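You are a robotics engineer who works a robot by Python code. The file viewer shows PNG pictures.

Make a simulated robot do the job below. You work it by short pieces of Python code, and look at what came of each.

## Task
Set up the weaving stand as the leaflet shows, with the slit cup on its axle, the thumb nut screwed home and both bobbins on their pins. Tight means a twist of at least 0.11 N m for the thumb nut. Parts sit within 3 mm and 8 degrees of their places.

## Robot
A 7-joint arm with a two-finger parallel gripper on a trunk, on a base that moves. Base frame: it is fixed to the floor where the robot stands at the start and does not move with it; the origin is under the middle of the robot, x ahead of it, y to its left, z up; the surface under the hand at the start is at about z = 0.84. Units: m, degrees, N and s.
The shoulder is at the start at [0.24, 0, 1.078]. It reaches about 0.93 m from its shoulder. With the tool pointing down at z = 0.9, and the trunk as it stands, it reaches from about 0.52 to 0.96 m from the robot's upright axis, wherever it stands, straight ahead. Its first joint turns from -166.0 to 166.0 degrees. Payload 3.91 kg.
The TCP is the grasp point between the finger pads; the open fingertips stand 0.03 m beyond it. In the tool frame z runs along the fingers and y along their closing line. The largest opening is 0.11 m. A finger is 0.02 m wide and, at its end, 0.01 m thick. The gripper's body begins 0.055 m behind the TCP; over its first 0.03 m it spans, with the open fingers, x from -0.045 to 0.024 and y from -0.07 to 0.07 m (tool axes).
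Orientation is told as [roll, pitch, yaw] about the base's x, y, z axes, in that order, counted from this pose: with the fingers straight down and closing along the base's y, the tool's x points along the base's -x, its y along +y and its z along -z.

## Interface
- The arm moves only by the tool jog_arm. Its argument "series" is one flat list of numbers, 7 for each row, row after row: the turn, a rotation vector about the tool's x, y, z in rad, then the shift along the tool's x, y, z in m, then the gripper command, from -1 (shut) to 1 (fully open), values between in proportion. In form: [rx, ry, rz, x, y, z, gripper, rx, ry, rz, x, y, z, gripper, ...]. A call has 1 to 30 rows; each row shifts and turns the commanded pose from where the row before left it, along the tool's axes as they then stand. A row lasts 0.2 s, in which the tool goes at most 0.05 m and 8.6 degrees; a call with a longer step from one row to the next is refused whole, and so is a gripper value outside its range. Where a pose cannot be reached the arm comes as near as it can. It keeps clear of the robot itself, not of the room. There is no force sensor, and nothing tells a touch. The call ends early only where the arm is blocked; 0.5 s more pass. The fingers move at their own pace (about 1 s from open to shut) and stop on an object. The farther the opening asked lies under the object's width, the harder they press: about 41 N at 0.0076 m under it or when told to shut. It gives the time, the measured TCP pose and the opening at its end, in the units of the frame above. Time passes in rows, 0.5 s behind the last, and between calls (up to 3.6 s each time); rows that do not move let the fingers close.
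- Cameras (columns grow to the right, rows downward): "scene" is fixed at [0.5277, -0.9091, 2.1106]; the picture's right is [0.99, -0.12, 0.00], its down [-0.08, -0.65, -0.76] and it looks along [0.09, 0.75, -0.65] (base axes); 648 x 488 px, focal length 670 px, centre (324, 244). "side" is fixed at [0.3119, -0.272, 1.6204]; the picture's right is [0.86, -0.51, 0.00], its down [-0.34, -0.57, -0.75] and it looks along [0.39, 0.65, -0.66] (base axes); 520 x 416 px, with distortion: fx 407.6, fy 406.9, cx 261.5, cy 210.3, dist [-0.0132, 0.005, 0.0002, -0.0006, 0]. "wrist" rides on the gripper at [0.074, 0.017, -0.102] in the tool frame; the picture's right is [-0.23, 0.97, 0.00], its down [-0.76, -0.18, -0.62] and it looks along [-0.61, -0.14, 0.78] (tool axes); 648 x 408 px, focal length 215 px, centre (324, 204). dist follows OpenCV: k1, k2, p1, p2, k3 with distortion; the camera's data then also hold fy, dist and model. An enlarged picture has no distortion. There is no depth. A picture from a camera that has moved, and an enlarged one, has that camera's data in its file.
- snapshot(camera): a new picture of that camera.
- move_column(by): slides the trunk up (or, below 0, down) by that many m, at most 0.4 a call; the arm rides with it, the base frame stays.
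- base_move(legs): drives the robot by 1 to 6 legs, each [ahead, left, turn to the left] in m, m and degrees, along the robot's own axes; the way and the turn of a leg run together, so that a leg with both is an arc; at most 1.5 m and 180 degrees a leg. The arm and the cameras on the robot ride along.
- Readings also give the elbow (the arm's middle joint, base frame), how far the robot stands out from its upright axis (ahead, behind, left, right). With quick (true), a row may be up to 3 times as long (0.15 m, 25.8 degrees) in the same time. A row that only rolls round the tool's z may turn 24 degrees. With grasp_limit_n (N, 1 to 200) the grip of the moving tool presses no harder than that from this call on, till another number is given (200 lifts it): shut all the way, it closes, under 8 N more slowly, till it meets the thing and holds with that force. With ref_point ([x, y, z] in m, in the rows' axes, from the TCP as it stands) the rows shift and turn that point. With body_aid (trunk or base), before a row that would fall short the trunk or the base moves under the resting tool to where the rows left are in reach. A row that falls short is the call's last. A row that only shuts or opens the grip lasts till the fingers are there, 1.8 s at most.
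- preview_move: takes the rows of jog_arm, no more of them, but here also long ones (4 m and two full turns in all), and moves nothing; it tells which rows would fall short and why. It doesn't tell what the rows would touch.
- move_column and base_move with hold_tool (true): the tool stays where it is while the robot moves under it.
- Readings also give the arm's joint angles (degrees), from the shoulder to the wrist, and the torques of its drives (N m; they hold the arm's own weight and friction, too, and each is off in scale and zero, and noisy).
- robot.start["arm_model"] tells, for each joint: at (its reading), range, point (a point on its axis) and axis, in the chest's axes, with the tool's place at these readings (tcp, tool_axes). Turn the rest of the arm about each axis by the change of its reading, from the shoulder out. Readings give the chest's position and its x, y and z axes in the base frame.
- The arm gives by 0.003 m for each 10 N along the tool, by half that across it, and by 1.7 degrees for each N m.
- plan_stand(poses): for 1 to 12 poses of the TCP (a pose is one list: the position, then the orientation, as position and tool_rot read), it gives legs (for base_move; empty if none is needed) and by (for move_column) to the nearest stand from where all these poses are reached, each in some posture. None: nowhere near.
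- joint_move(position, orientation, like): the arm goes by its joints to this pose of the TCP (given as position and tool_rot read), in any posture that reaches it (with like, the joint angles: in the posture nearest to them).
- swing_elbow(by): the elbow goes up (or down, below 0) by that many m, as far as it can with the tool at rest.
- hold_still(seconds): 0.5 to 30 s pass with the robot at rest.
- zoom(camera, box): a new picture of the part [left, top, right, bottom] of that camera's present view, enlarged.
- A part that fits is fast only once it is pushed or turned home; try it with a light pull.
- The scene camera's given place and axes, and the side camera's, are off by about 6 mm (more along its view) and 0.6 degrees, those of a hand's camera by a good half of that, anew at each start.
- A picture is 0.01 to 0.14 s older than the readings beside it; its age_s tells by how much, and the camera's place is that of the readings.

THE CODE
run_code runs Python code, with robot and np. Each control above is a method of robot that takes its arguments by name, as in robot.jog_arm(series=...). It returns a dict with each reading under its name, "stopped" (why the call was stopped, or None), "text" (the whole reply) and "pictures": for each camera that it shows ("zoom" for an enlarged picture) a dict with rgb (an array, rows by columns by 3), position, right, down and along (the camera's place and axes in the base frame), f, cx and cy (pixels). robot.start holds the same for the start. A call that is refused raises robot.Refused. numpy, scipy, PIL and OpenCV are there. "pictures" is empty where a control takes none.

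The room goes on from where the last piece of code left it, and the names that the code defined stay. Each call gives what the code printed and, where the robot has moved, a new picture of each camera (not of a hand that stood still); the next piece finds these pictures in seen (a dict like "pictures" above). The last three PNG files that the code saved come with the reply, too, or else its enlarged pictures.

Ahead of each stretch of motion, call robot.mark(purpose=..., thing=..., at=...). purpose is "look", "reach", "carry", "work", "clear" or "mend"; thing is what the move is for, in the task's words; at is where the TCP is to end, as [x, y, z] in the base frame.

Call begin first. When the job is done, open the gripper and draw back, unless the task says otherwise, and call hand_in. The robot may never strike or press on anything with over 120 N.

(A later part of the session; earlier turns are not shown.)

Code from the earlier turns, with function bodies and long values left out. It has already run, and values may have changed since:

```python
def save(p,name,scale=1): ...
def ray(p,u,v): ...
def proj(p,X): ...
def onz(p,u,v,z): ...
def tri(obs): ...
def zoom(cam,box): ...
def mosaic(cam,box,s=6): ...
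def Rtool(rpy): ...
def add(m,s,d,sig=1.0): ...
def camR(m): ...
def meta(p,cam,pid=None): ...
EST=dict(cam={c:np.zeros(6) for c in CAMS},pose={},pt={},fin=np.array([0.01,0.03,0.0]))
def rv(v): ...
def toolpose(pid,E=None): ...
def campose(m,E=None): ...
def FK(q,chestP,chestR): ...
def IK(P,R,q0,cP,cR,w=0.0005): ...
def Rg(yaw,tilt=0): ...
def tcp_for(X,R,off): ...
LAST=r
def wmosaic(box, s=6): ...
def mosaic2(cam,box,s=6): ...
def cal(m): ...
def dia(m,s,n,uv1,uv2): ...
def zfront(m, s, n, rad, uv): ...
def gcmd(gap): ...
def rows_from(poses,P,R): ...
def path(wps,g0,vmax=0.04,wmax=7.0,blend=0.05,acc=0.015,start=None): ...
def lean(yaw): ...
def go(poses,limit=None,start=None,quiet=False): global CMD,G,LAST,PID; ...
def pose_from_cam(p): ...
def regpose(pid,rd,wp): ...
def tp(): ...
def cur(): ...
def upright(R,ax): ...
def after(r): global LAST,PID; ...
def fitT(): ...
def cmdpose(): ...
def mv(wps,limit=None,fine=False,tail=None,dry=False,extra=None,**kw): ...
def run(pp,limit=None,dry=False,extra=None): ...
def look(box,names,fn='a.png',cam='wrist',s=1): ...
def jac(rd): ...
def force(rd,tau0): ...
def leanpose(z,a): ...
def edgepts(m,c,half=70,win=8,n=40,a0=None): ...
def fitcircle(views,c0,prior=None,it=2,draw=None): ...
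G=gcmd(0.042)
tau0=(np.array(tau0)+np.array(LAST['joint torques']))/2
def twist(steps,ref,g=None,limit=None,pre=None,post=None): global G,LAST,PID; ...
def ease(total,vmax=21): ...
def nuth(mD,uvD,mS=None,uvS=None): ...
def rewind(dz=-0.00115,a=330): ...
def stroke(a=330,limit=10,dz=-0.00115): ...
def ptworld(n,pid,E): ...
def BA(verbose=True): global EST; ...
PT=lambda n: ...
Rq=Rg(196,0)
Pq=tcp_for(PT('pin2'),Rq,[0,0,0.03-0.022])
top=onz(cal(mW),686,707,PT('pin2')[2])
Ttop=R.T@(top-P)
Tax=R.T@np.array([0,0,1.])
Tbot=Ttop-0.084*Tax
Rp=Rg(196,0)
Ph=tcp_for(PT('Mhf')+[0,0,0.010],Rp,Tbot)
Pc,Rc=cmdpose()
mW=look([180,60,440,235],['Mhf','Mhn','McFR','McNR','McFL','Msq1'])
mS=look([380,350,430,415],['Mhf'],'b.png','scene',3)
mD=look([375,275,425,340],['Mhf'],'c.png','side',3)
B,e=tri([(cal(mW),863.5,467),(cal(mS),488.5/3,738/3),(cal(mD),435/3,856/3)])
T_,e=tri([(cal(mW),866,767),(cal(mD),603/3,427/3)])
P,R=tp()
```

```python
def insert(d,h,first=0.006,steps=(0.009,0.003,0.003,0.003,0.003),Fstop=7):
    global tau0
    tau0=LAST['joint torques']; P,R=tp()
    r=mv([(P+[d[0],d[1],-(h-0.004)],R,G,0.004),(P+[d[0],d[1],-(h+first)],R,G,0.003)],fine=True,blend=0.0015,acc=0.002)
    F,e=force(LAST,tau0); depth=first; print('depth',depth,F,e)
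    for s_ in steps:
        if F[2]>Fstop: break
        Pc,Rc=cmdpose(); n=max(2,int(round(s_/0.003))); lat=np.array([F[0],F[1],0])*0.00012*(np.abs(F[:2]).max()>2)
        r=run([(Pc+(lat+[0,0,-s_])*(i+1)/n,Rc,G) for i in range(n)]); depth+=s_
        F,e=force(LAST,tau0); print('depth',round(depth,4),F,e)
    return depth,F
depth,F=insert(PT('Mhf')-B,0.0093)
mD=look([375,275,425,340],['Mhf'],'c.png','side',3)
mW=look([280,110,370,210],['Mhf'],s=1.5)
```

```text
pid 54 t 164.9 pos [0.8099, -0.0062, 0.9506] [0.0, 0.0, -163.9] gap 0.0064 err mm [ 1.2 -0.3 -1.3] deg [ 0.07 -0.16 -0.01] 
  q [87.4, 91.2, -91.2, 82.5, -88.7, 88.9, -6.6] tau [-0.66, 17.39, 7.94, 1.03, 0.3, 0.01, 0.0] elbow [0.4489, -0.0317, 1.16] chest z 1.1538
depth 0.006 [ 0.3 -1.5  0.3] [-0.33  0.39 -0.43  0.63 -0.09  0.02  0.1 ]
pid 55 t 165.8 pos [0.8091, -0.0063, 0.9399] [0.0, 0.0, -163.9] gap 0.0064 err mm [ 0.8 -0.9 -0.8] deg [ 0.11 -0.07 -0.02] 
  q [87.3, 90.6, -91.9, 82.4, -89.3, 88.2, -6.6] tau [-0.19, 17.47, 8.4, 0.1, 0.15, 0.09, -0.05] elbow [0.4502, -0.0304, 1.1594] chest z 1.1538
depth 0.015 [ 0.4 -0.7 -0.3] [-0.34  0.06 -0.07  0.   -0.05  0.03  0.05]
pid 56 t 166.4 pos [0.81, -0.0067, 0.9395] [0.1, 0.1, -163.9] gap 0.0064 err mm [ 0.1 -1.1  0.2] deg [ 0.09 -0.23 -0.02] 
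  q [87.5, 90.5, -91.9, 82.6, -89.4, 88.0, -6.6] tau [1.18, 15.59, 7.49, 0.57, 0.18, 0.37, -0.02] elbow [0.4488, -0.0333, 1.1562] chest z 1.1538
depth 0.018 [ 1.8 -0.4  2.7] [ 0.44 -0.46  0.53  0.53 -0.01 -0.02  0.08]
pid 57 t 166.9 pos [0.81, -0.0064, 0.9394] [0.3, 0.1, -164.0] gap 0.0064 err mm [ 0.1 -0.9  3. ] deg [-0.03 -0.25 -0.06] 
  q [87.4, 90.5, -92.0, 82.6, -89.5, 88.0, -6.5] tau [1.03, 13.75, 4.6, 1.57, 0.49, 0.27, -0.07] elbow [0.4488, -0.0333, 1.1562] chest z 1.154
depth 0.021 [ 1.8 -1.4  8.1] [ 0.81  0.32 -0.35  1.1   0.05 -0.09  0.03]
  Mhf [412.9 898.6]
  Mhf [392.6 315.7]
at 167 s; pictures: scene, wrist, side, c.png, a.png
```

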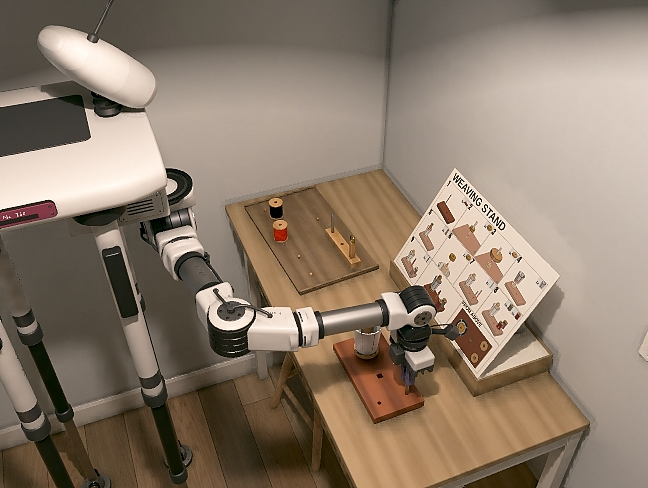

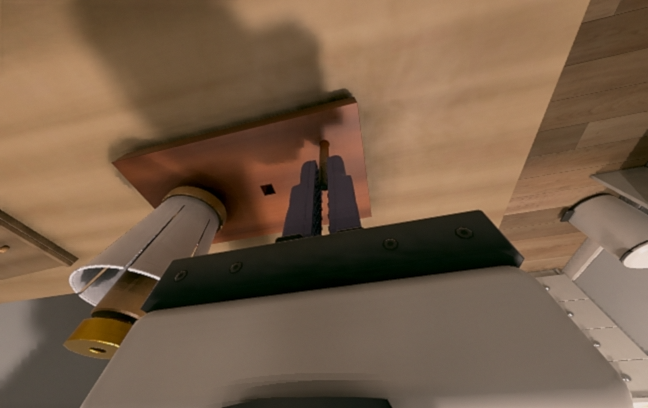

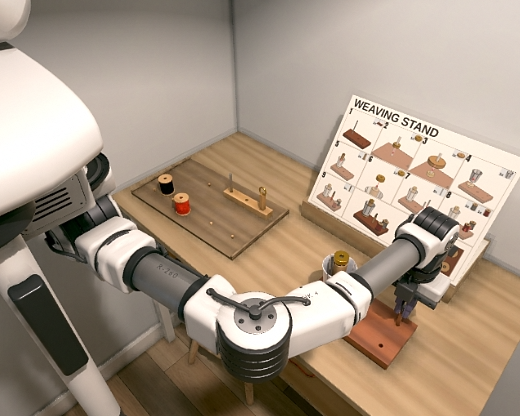

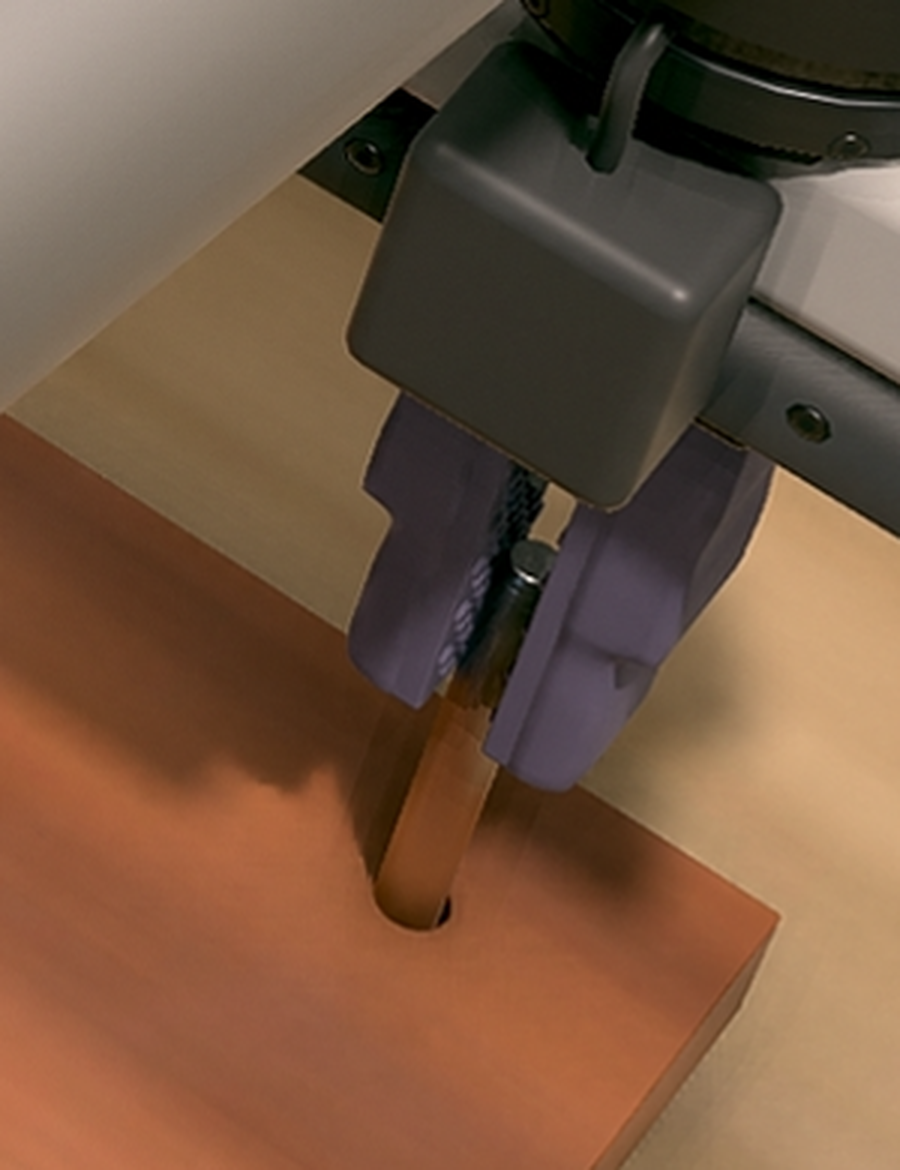

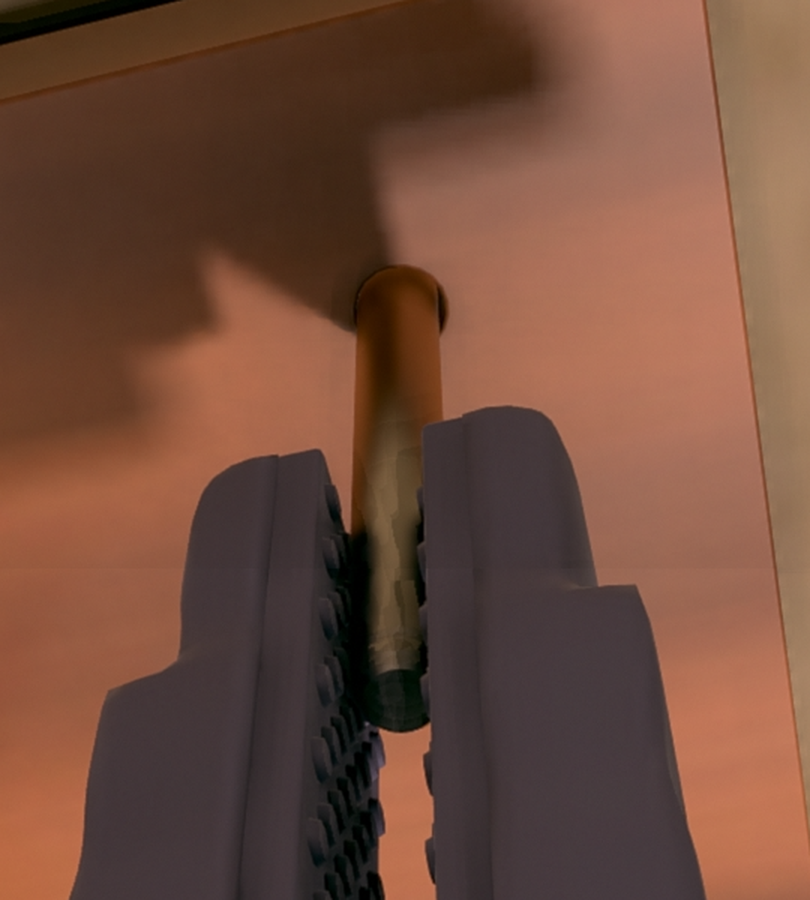

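```python
P,R=cmdpose()
robot.mark(purpose='clear',thing='first bobbin pin',at=[float(x) for x in P+[0,0,0.1]])
r=run([(P+[0,0,0.002],R,G),(P+[0,0,0.002],R,gcmd(0.03))])
Pq=tcp_for(PT('pin1'),Rq,[0,0,0.03-0.022])
robot.mark(purpose='reach',thing='second bobbin pin',at=[float(x) for x in Pq])
r=mv([(P+[0,0,0.135],R,G),(Pq+[0,0,0.12],Rq,G),(Pq+[0,0,0.032],Rq,G,0.02)],blend=[0.05,0.05])
mW=look([230,60,540,220],['pin1','p2base','holdA','holdB','holdC','postFL','postFR'])
mS=look([380,355,430,410],['Mhf'],'b.png','scene',3)
mD=look([375,285,425,340],['Mhf'],'c.png','side',3)
```

```text
pid 58 t 167.8 pos [0.81, -0.0054, 0.939] [-0.3, -0.1, -164.0] gap 0.0303 err mm [1.4 0.4 1.5] deg [ 0.44  0.13 -0.03] 
  q [87.2, 90.4, -92.0, 82.3, -89.1, 88.2, -6.7] tau [-0.03, 16.82, 8.89, -0.02, 0.12, 0.1, -0.07] elbow [0.4501, -0.0303, 1.1555] chest z 1.1537
pid 59 t 173.1 pos [0.7154, 0.5734, 0.9746] [-0.2, 0.2, -163.9] gap 0.0303 err mm [ 1.3 -1.   1.4] deg [ 0.28 -0.06 -0.11] 
  q [34.0, 101.7, -94.8, 106.5, -80.1, 82.0, 69.7] tau [0.44, 13.92, 8.32, -1.79, -0.03, -0.04, -0.11] elbow [0.6543, 0.217, 1.2243] chest z 1.152
  pin1 [559.7 625.3]
  p2base [919.3 336.2]
  holdA [475.4 550.4]
  holdB [1482.5  272.3]
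  holdC [1513.    57.6]
  postFL [1479.2  287.8]
  postFR [1589.4  256.9]
  Mhf [478.9 690.3]
  Mhf [412.9 718.6]
at 173 s; pictures: scene, wrist, side, a.png, b.png, c.png
```

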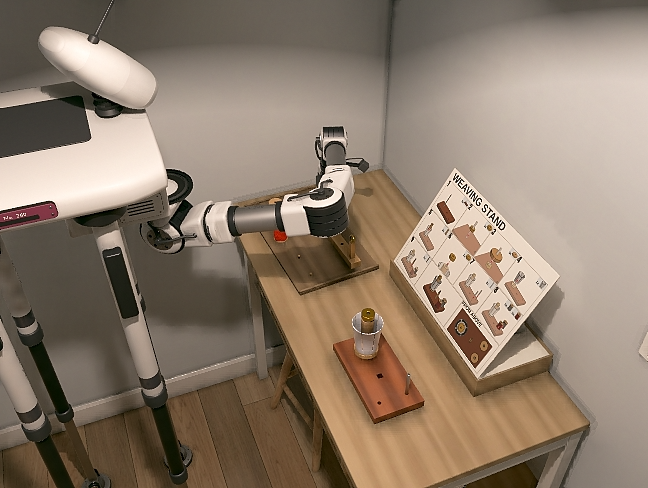

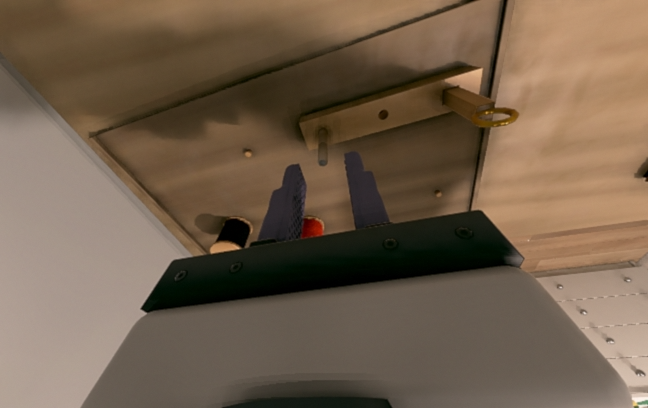

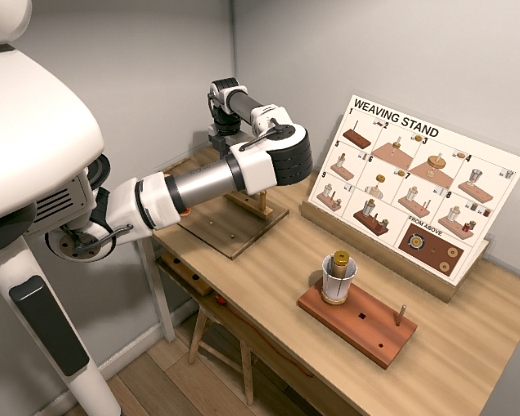

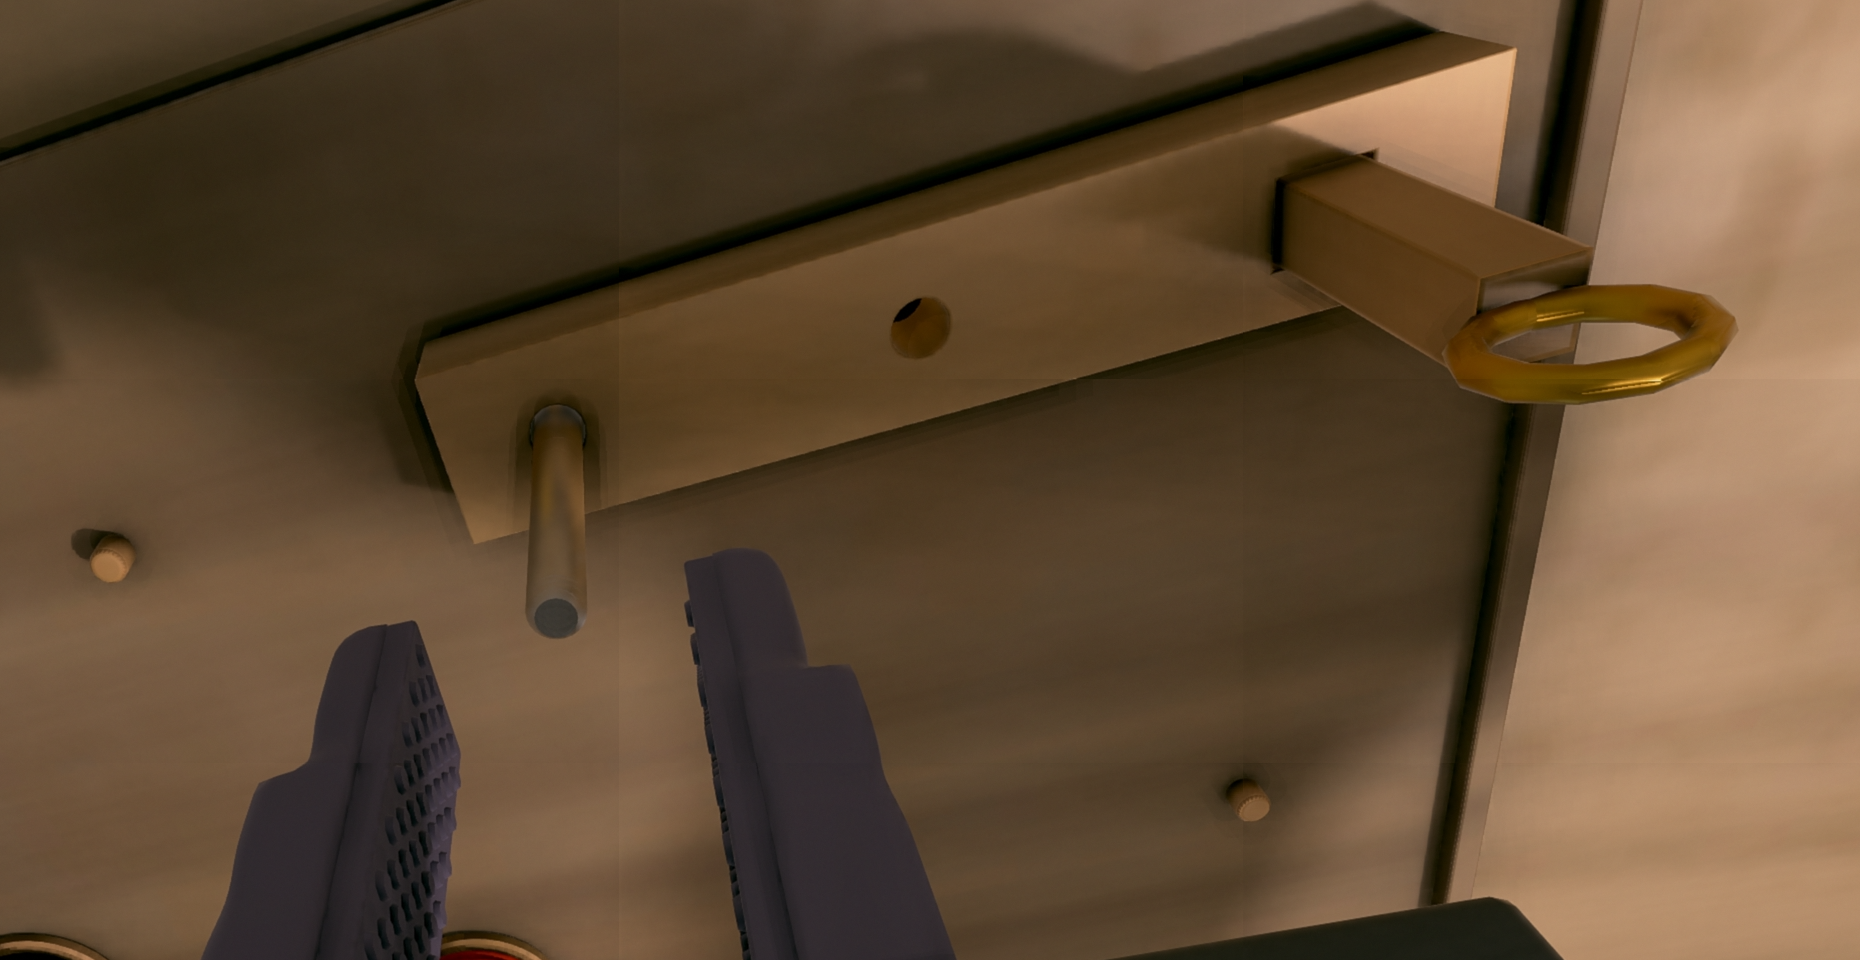

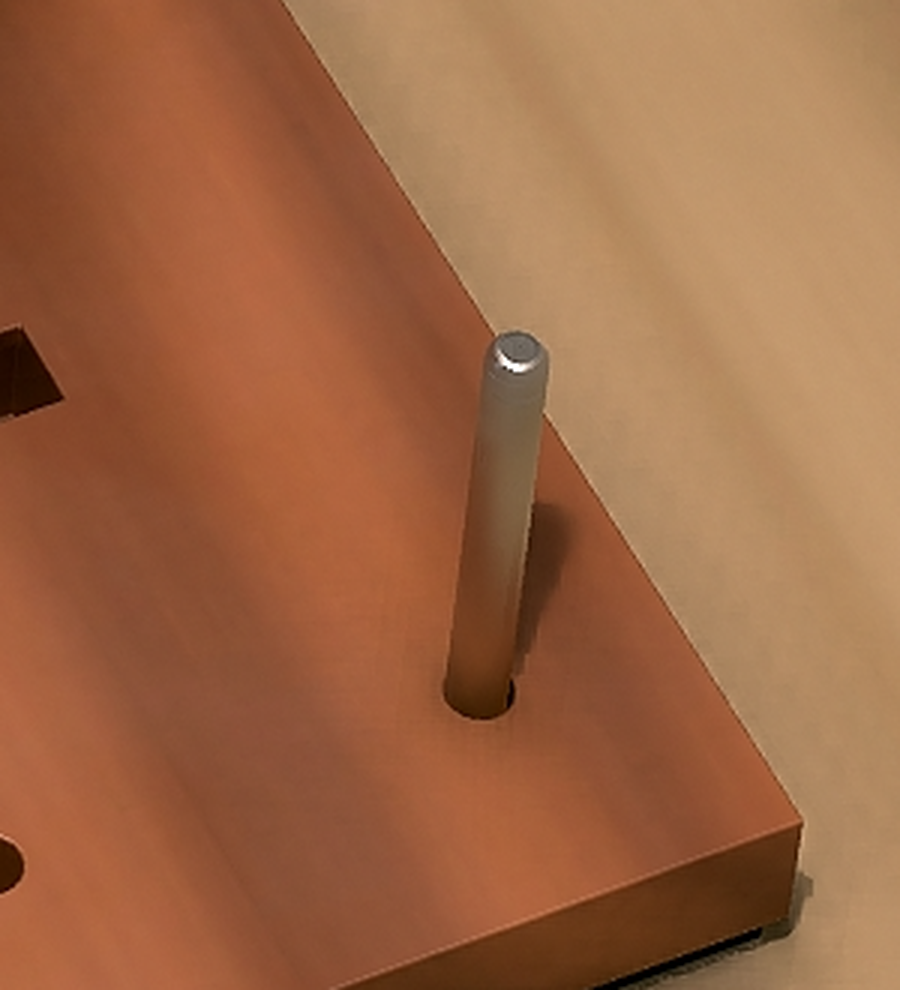

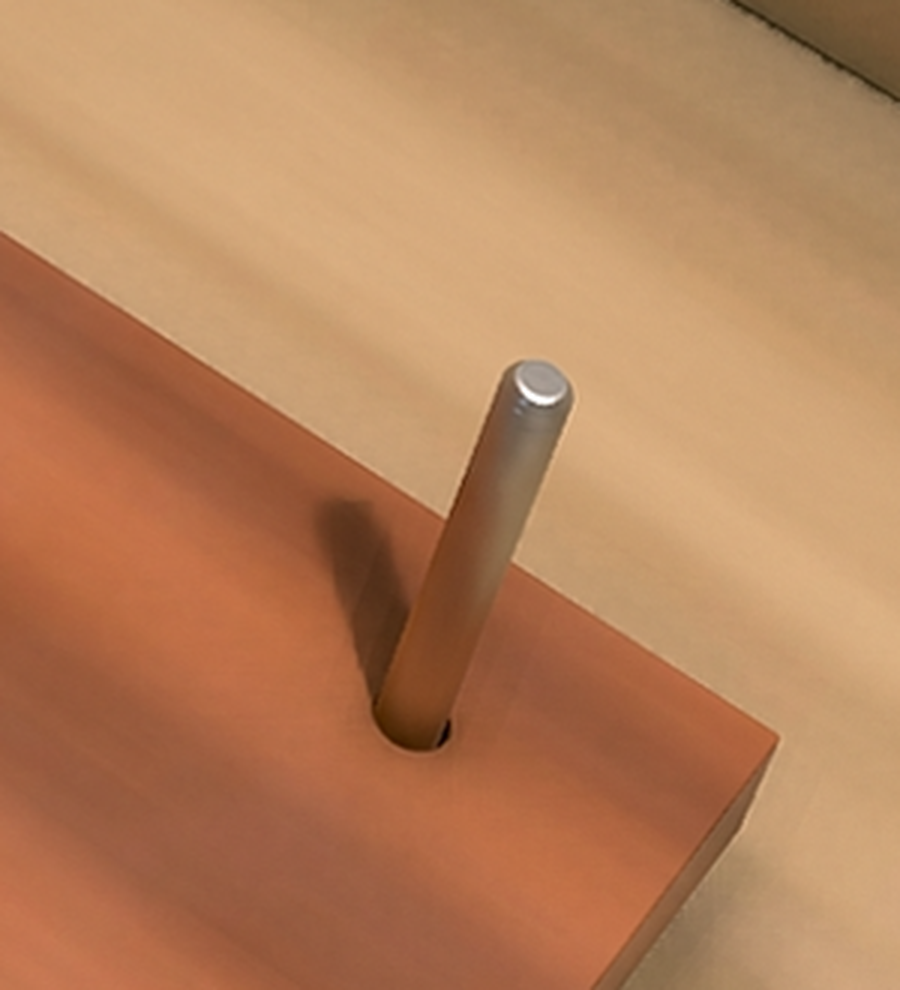

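```python
PF,e=tri([(cal(mS),518/3,350/3),(cal(mD),540/3,382/3)]); print('far pin top',((PF-PT('Mhf'))*1000).round(2),e)
add(mW,1,dict(pin1=(556,618),p2base=(921,327.5),holdA=(474,544),holdC=(1516,48),postFL=(1480,281),postFR=(1592,248),pegc=(1252,806)),1.6)
BA(['pin1'])
P,R=tp(); Pq=tcp_for(PT('pin1'),Rq,[0,0,0.03-0.022]); print(((Pq-P)*1000).round(1))
r=mv([(Pq+[0,0,0.02],Rq,G,0.008),(Pq,Rq,G,0.01)],limit=35,fine=True,tail=[-1.0],acc=0.005,blend=0.004)
if 0.005<r['finger_gap']<0.008:
    Ph=tcp_for(PT('Mhn')+[0,0,0.010],Rp,Tbot)
    robot.mark(purpose='carry',thing='second bobbin pin',at=[float(x) for x in Ph-[0,0,0.028]])
    Pc,Rc=cmdpose()
    r=mv([(Pc+[0,0,0.03],Rc,G,0.015),(Pc+[0,0,0.185],Rc,G),(np.array([Ph[0],Ph[1],1.125]),Rp,G),(Ph,Rp,G,0.03)],blend=[0.005,0.06,0.055],acc=0.012)
    mW=look([200,0,400,235],['Mhf','Mhn','McFR','McNR','Msq1'])
    mS=look([355,360,405,425],['Mhn'],'b.png','scene',3)
    mD=look([360,295,410,360],['Mhn'],'c.png','side',3)
```

```text
far pin top [-0.15  0.46 66.62] [5.316878073571207e-05, 5.316878073558868e-05]
rms 0.47 pose 59 [-0.71 -0.31  0.14]
pin1 [0.7153 0.5733 0.9331]
[ -0.5   1.4 -33.5]
pid 60 t 175.9 pos [0.7148, 0.5759, 0.94] [0.5, -0.1, -164.0] gap 0.0065 err mm [ 0.6 -0.2 -0.1] deg [-0.01  0.03 -0.08] 
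  q [32.6, 99.5, -98.2, 106.2, -83.0, 80.0, 70.6] tau [-0.31, 14.73, 8.32, -1.36, 0.1, -0.29, -0.06] elbow [0.658, 0.2249, 1.2108] chest z 1.152
pid 61 t 181.8 pos [0.7438, -0.0268, 0.9674] [-0.2, 0.0, -164.0] gap 0.0065 err mm [-2.4 -1.4  0.4] deg [ 0.37 -0.04 -0.02] 
  q [98.6, 92.6, -89.9, 93.6, -87.2, 89.9, -6.7] tau [0.61, 16.79, 8.87, 0.55, 0.06, 0.01, 0.01] elbow [0.3801, -0.052, 1.1705] chest z 1.1542
  Mhf [617.8 281.7]
  Mhn [736.8 785.9]
  McFR [824.4 -91.5]
  McNR [958.6 899.1]
  Msq1 [243.1 720. ]
  Mhn [438.8 774.6]
  Mhn [381.5 919.4]
at 182 s; pictures: scene, wrist, side, a.png, b.png, c.png
```

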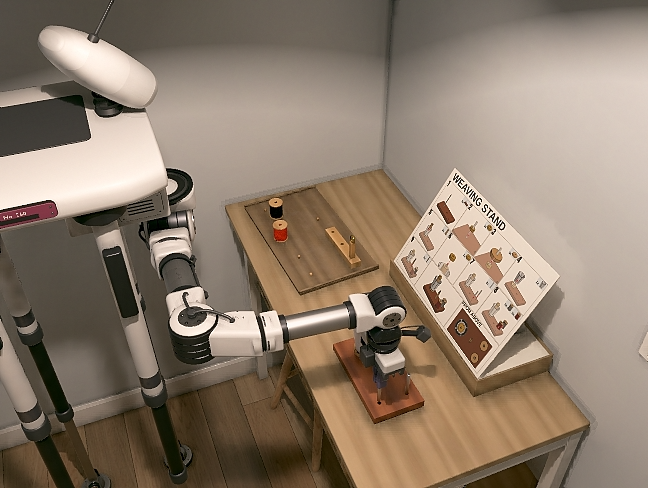

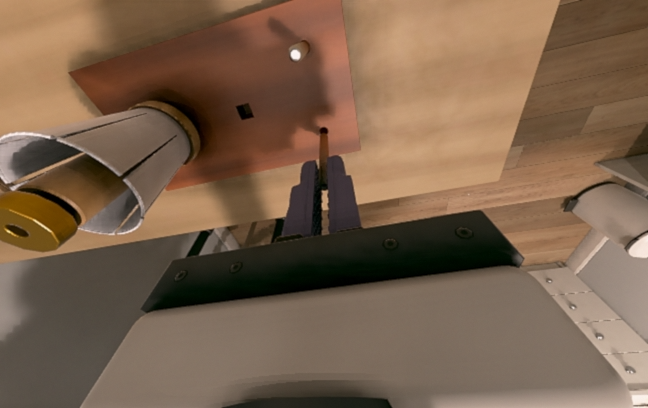

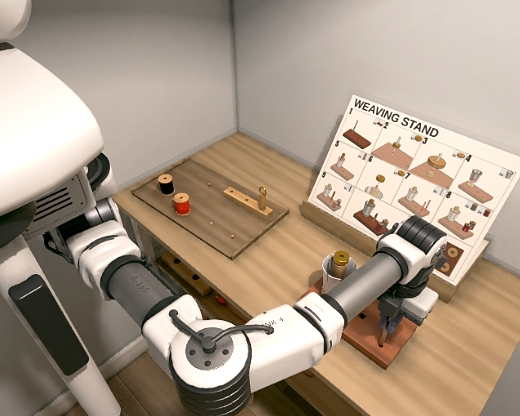

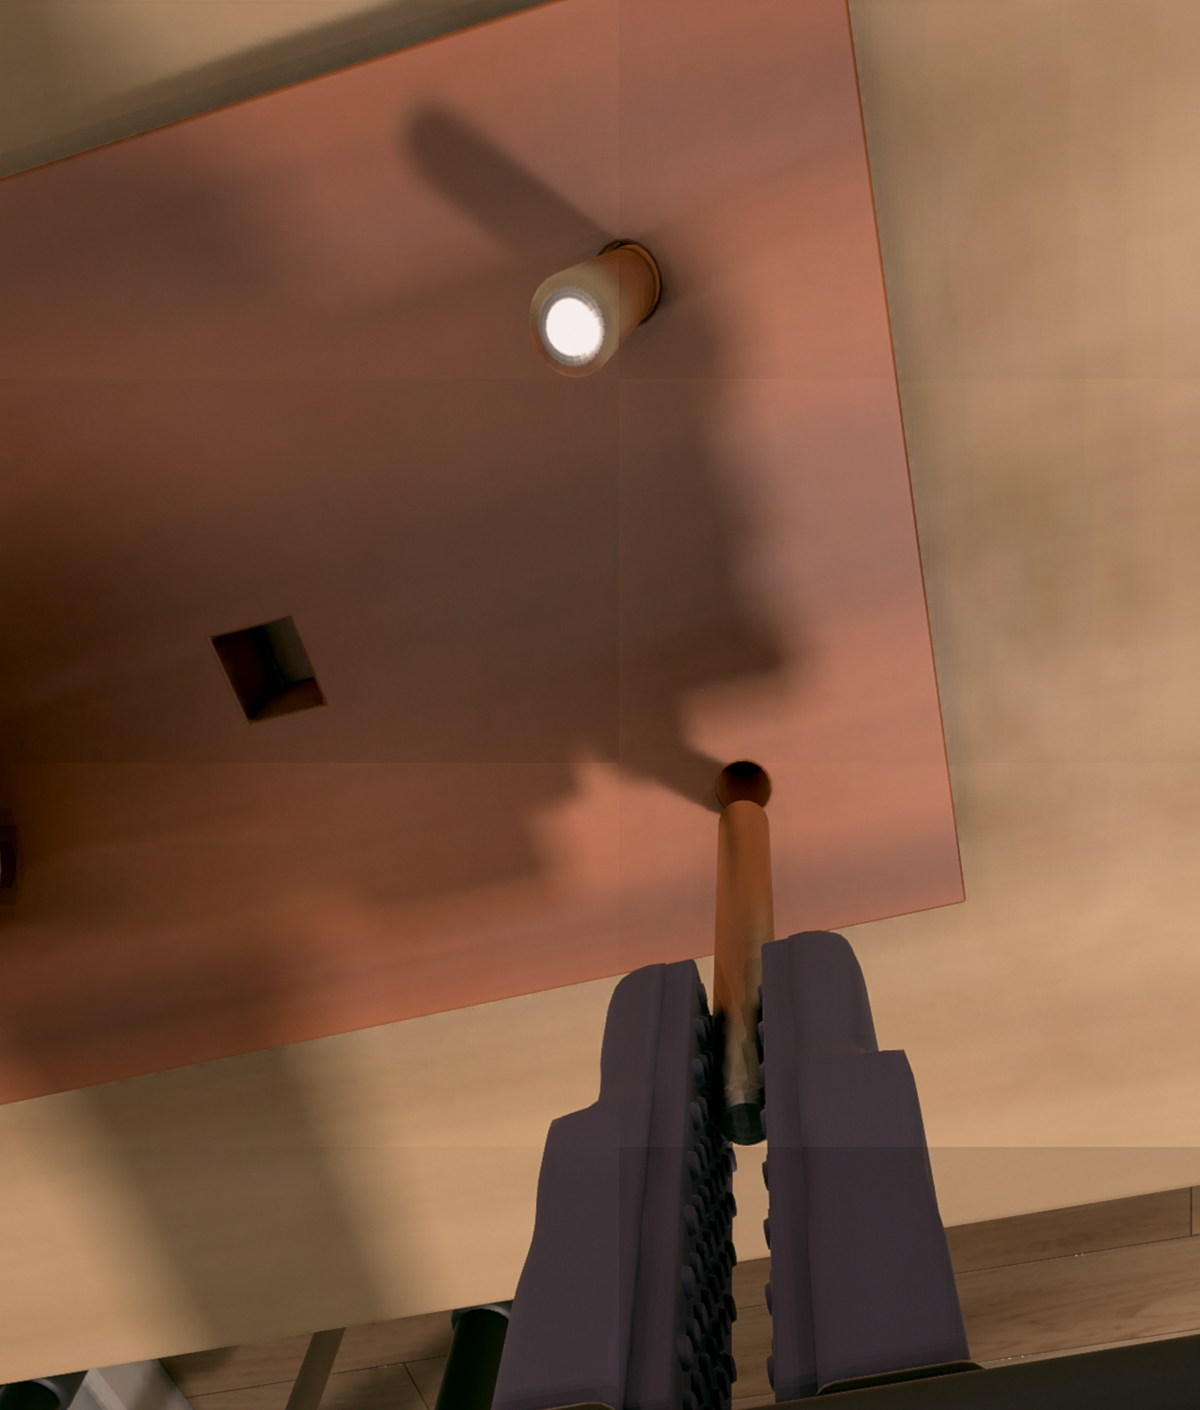

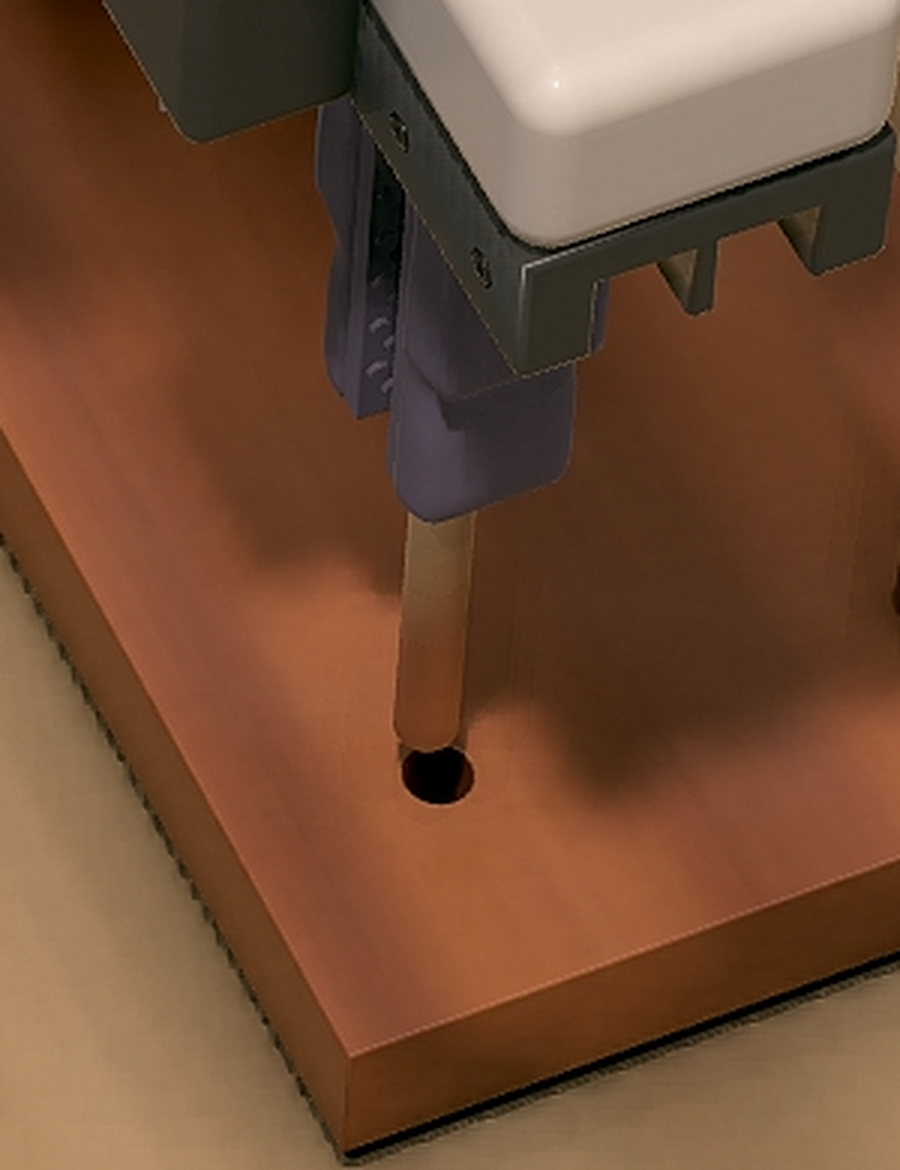

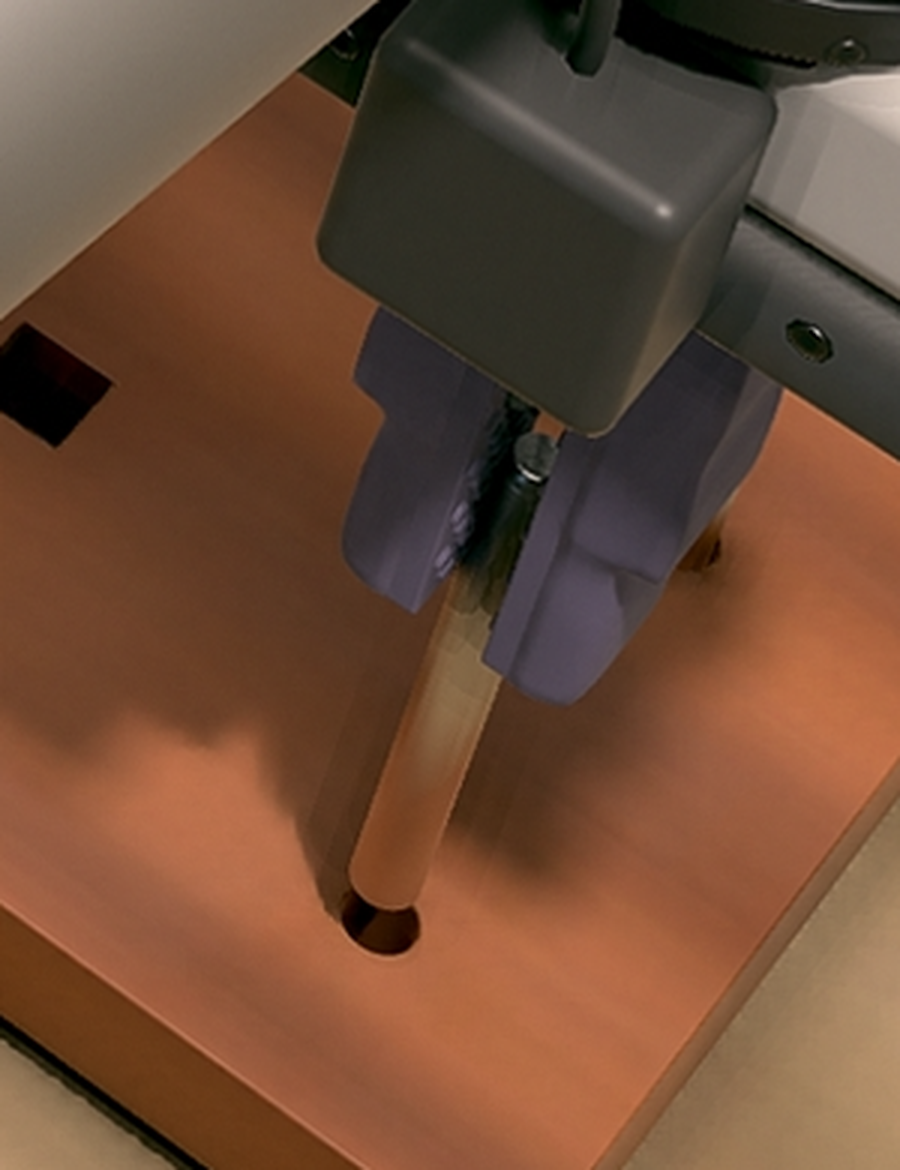

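```python
add(mW,1,dict(Mhn=(743.5,788),McNR=(965,901),Msq1=(249,724),Msq2=(210,636),Msq3=(291,616),Msq4=(328,704)),1.3)
add(mS,3,dict(Mhn=(438,774)),0.5); add(mD,3,dict(Mhn=(381,922)),0.5)
BA(False)
B,e=tri([(cal(mW),743.5,826),(cal(mS),426.5/3,722/3),(cal(mD),386/3,876/3)]); print('bottom',((B-PT('Mhn'))*1000).round(2),np.round(e,5))
P,R=tp(); print('by grip',((P+R@Tbot-PT('Mhn'))*1000).round(2))
print('far pin by wrist',((onz(cal(mW),574,327,PF[2])-PF)*1000).round(2))
d=PT('Mhn')-B
if np.linalg.norm(d[:2])<0.004 and max(e)<0.0005:
    depth,F=insert(d,-d[2]-0.0003,steps=(0.012,0.003,0.003))
    mD=look([360,295,410,360],['Mhn'],'c.png','side',3)
```

```text
rms 0.49 pose 61 [ 0.1   0.93 -0.27]
bottom [-2.030e+00  1.000e-02  1.103e+01] [8.e-05 2.e-05 9.e-05]
by grip [-2.12  0.27 10.15]
far pin by wrist [-0.09 -0.74  0.  ]
pid 62 t 183.5 pos [0.7457, -0.0264, 0.9514] [-0.4, 0.0, -163.8] gap 0.0065 err mm [-1.  -1.4  0.4] deg [0.44 0.05 0.07] 
  q [98.0, 91.4, -91.3, 92.8, -88.3, 88.7, -7.0] tau [1.21, 15.57, 9.05, 0.19, -0.5, -0.18, -0.18] elbow [0.3847, -0.0485, 1.1652] chest z 1.1542
depth 0.006 [-1.2  2.   2.2] [ 0.16 -0.86  0.83  0.37 -0.07  0.02 -0.19]
pid 63 t 184.5 pos [0.7453, -0.0261, 0.9394] [-0.4, -0.4, -163.9] gap 0.0065 err mm [-0.3 -0.2  2.3] deg [ 0.38  0.42 -0.07] 
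  q [97.6, 90.8, -92.2, 92.5, -89.0, 88.2, -6.8] tau [-1.53, 15.03, 7.7, 0.35, -0.18, -1.13, -0.02] elbow [0.3872, -0.0494, 1.1575] chest z 1.1548
depth 0.018 [-5.1 -0.   5.6] [-0.45  0.21 -0.21 -0.09 -0.04  0.03 -0.03]
pid 64 t 185.1 pos [0.7448, -0.0257, 0.9394] [-0.1, -0.2, -163.9] gap 0.0065 err mm [-0.3 -1.3  5.1] deg [0.17 0.08 0.  ] 
  q [97.8, 90.7, -92.2, 92.9, -89.3, 87.9, -6.6] tau [-0.18, 12.25, 5.4, 0.87, 0.06, -0.69, 0.01] elbow [0.387, -0.0523, 1.1576] chest z 1.1549
depth 0.021 [-2.9 -0.4 11.2] [ 0.35 -0.28  0.27  0.19  0.02 -0.02  0.  ]
  Mhn [381.2 920.2]
at 185 s; pictures: scene, wrist, side, c.png
```

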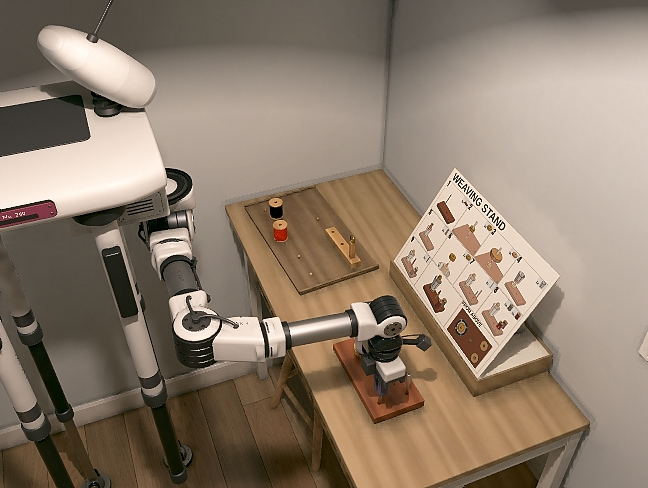

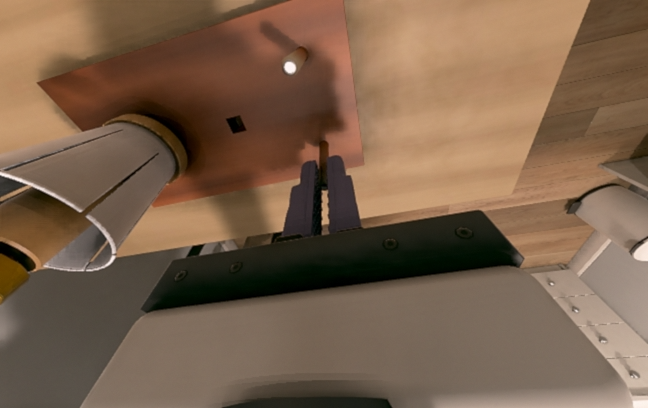

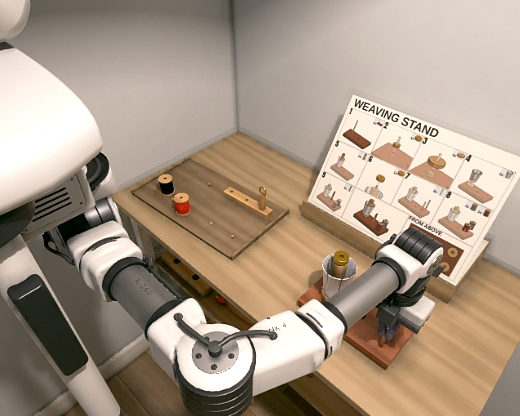

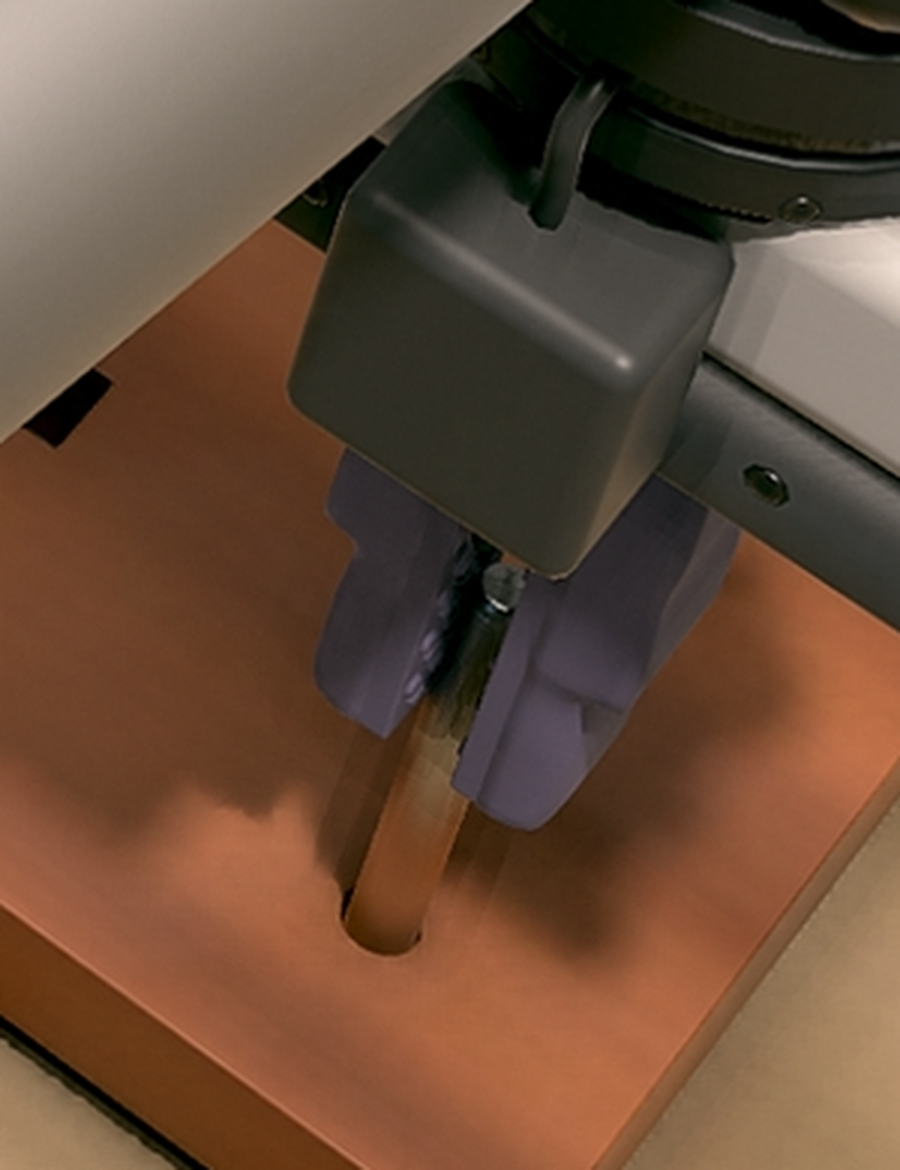

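```python
P,R=cmdpose()
robot.mark(purpose='clear',thing='second bobbin pin',at=[float(x) for x in P+[0,0,0.1]])
r=run([(P+[-0.0004,0,0.003],R,G),(P+[-0.0004,0,0.003],R,gcmd(0.03))])
Pq=tcp_for(PT('black'),Rq,[0,0,0.03-0.026])
robot.mark(purpose='reach',thing='black bobbin',at=[float(x) for x in Pq])
Pc,Rc=cmdpose()
pp=path([(P+[0,0,0.14],R,G),(Pq+[0,0,0.15],Rq,G),(Pq+[0,0,0.036],Rq,G,0.025)],G,start=(Pc,Rc),blend=[0.05,0.07])
pp=[(p,R_,G if p[1]<0.2 else gcmd(0.062)) for p,R_,g in pp]
r=run(pp)
mW=look([220,100,560,230],['black','red','pega','pegd','pegb'])
mS=look([360,355,425,420],['Mhn'],'b.png','scene',2.5)
mD=look([360,290,420,360],['Mhn'],'c.png','side',2.5)
```

```text
pid 65 t 186.0 pos [0.7459, -0.0247, 0.9358] [0.0, -0.2, -163.9] gap 0.0305 err mm [ 0.7  0.5 -0.9] deg [ 0.11  0.02 -0.12] 
  q [98.0, 90.6, -92.4, 93.1, -89.5, 87.6, -6.5] tau [0.98, 16.2, 8.75, 0.45, 0.08, -0.04, 0.01] elbow [0.3871, -0.0482, 1.1578] chest z 1.1546
pid 66 t 192.1 pos [0.5579, 0.6954, 0.9415] [-0.3, 0.1, -164.0] gap 0.0624 err mm [-2.2  0.7  0.6] deg [ 0.35 -0.15 -0.01] 
  q [12.0, 99.7, -97.6, 111.8, -83.8, 79.3, 97.0] tau [0.8, 13.29, 7.88, -0.46, -0.1, -0.04, 0.05] elbow [0.6612, 0.3545, 1.2095] chest z 1.1535
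  black [635.  364.1]
  red [1488.9  359.2]
  pega [463.6 410.7]
  pegd [935.4 256.4]
  pegb [2141.9  -67.4]
  Mhn [290.3 720.6]
  Mhn [317.7 841.8]
at 192 s; pictures: scene, wrist, side, b.png, c.png
```

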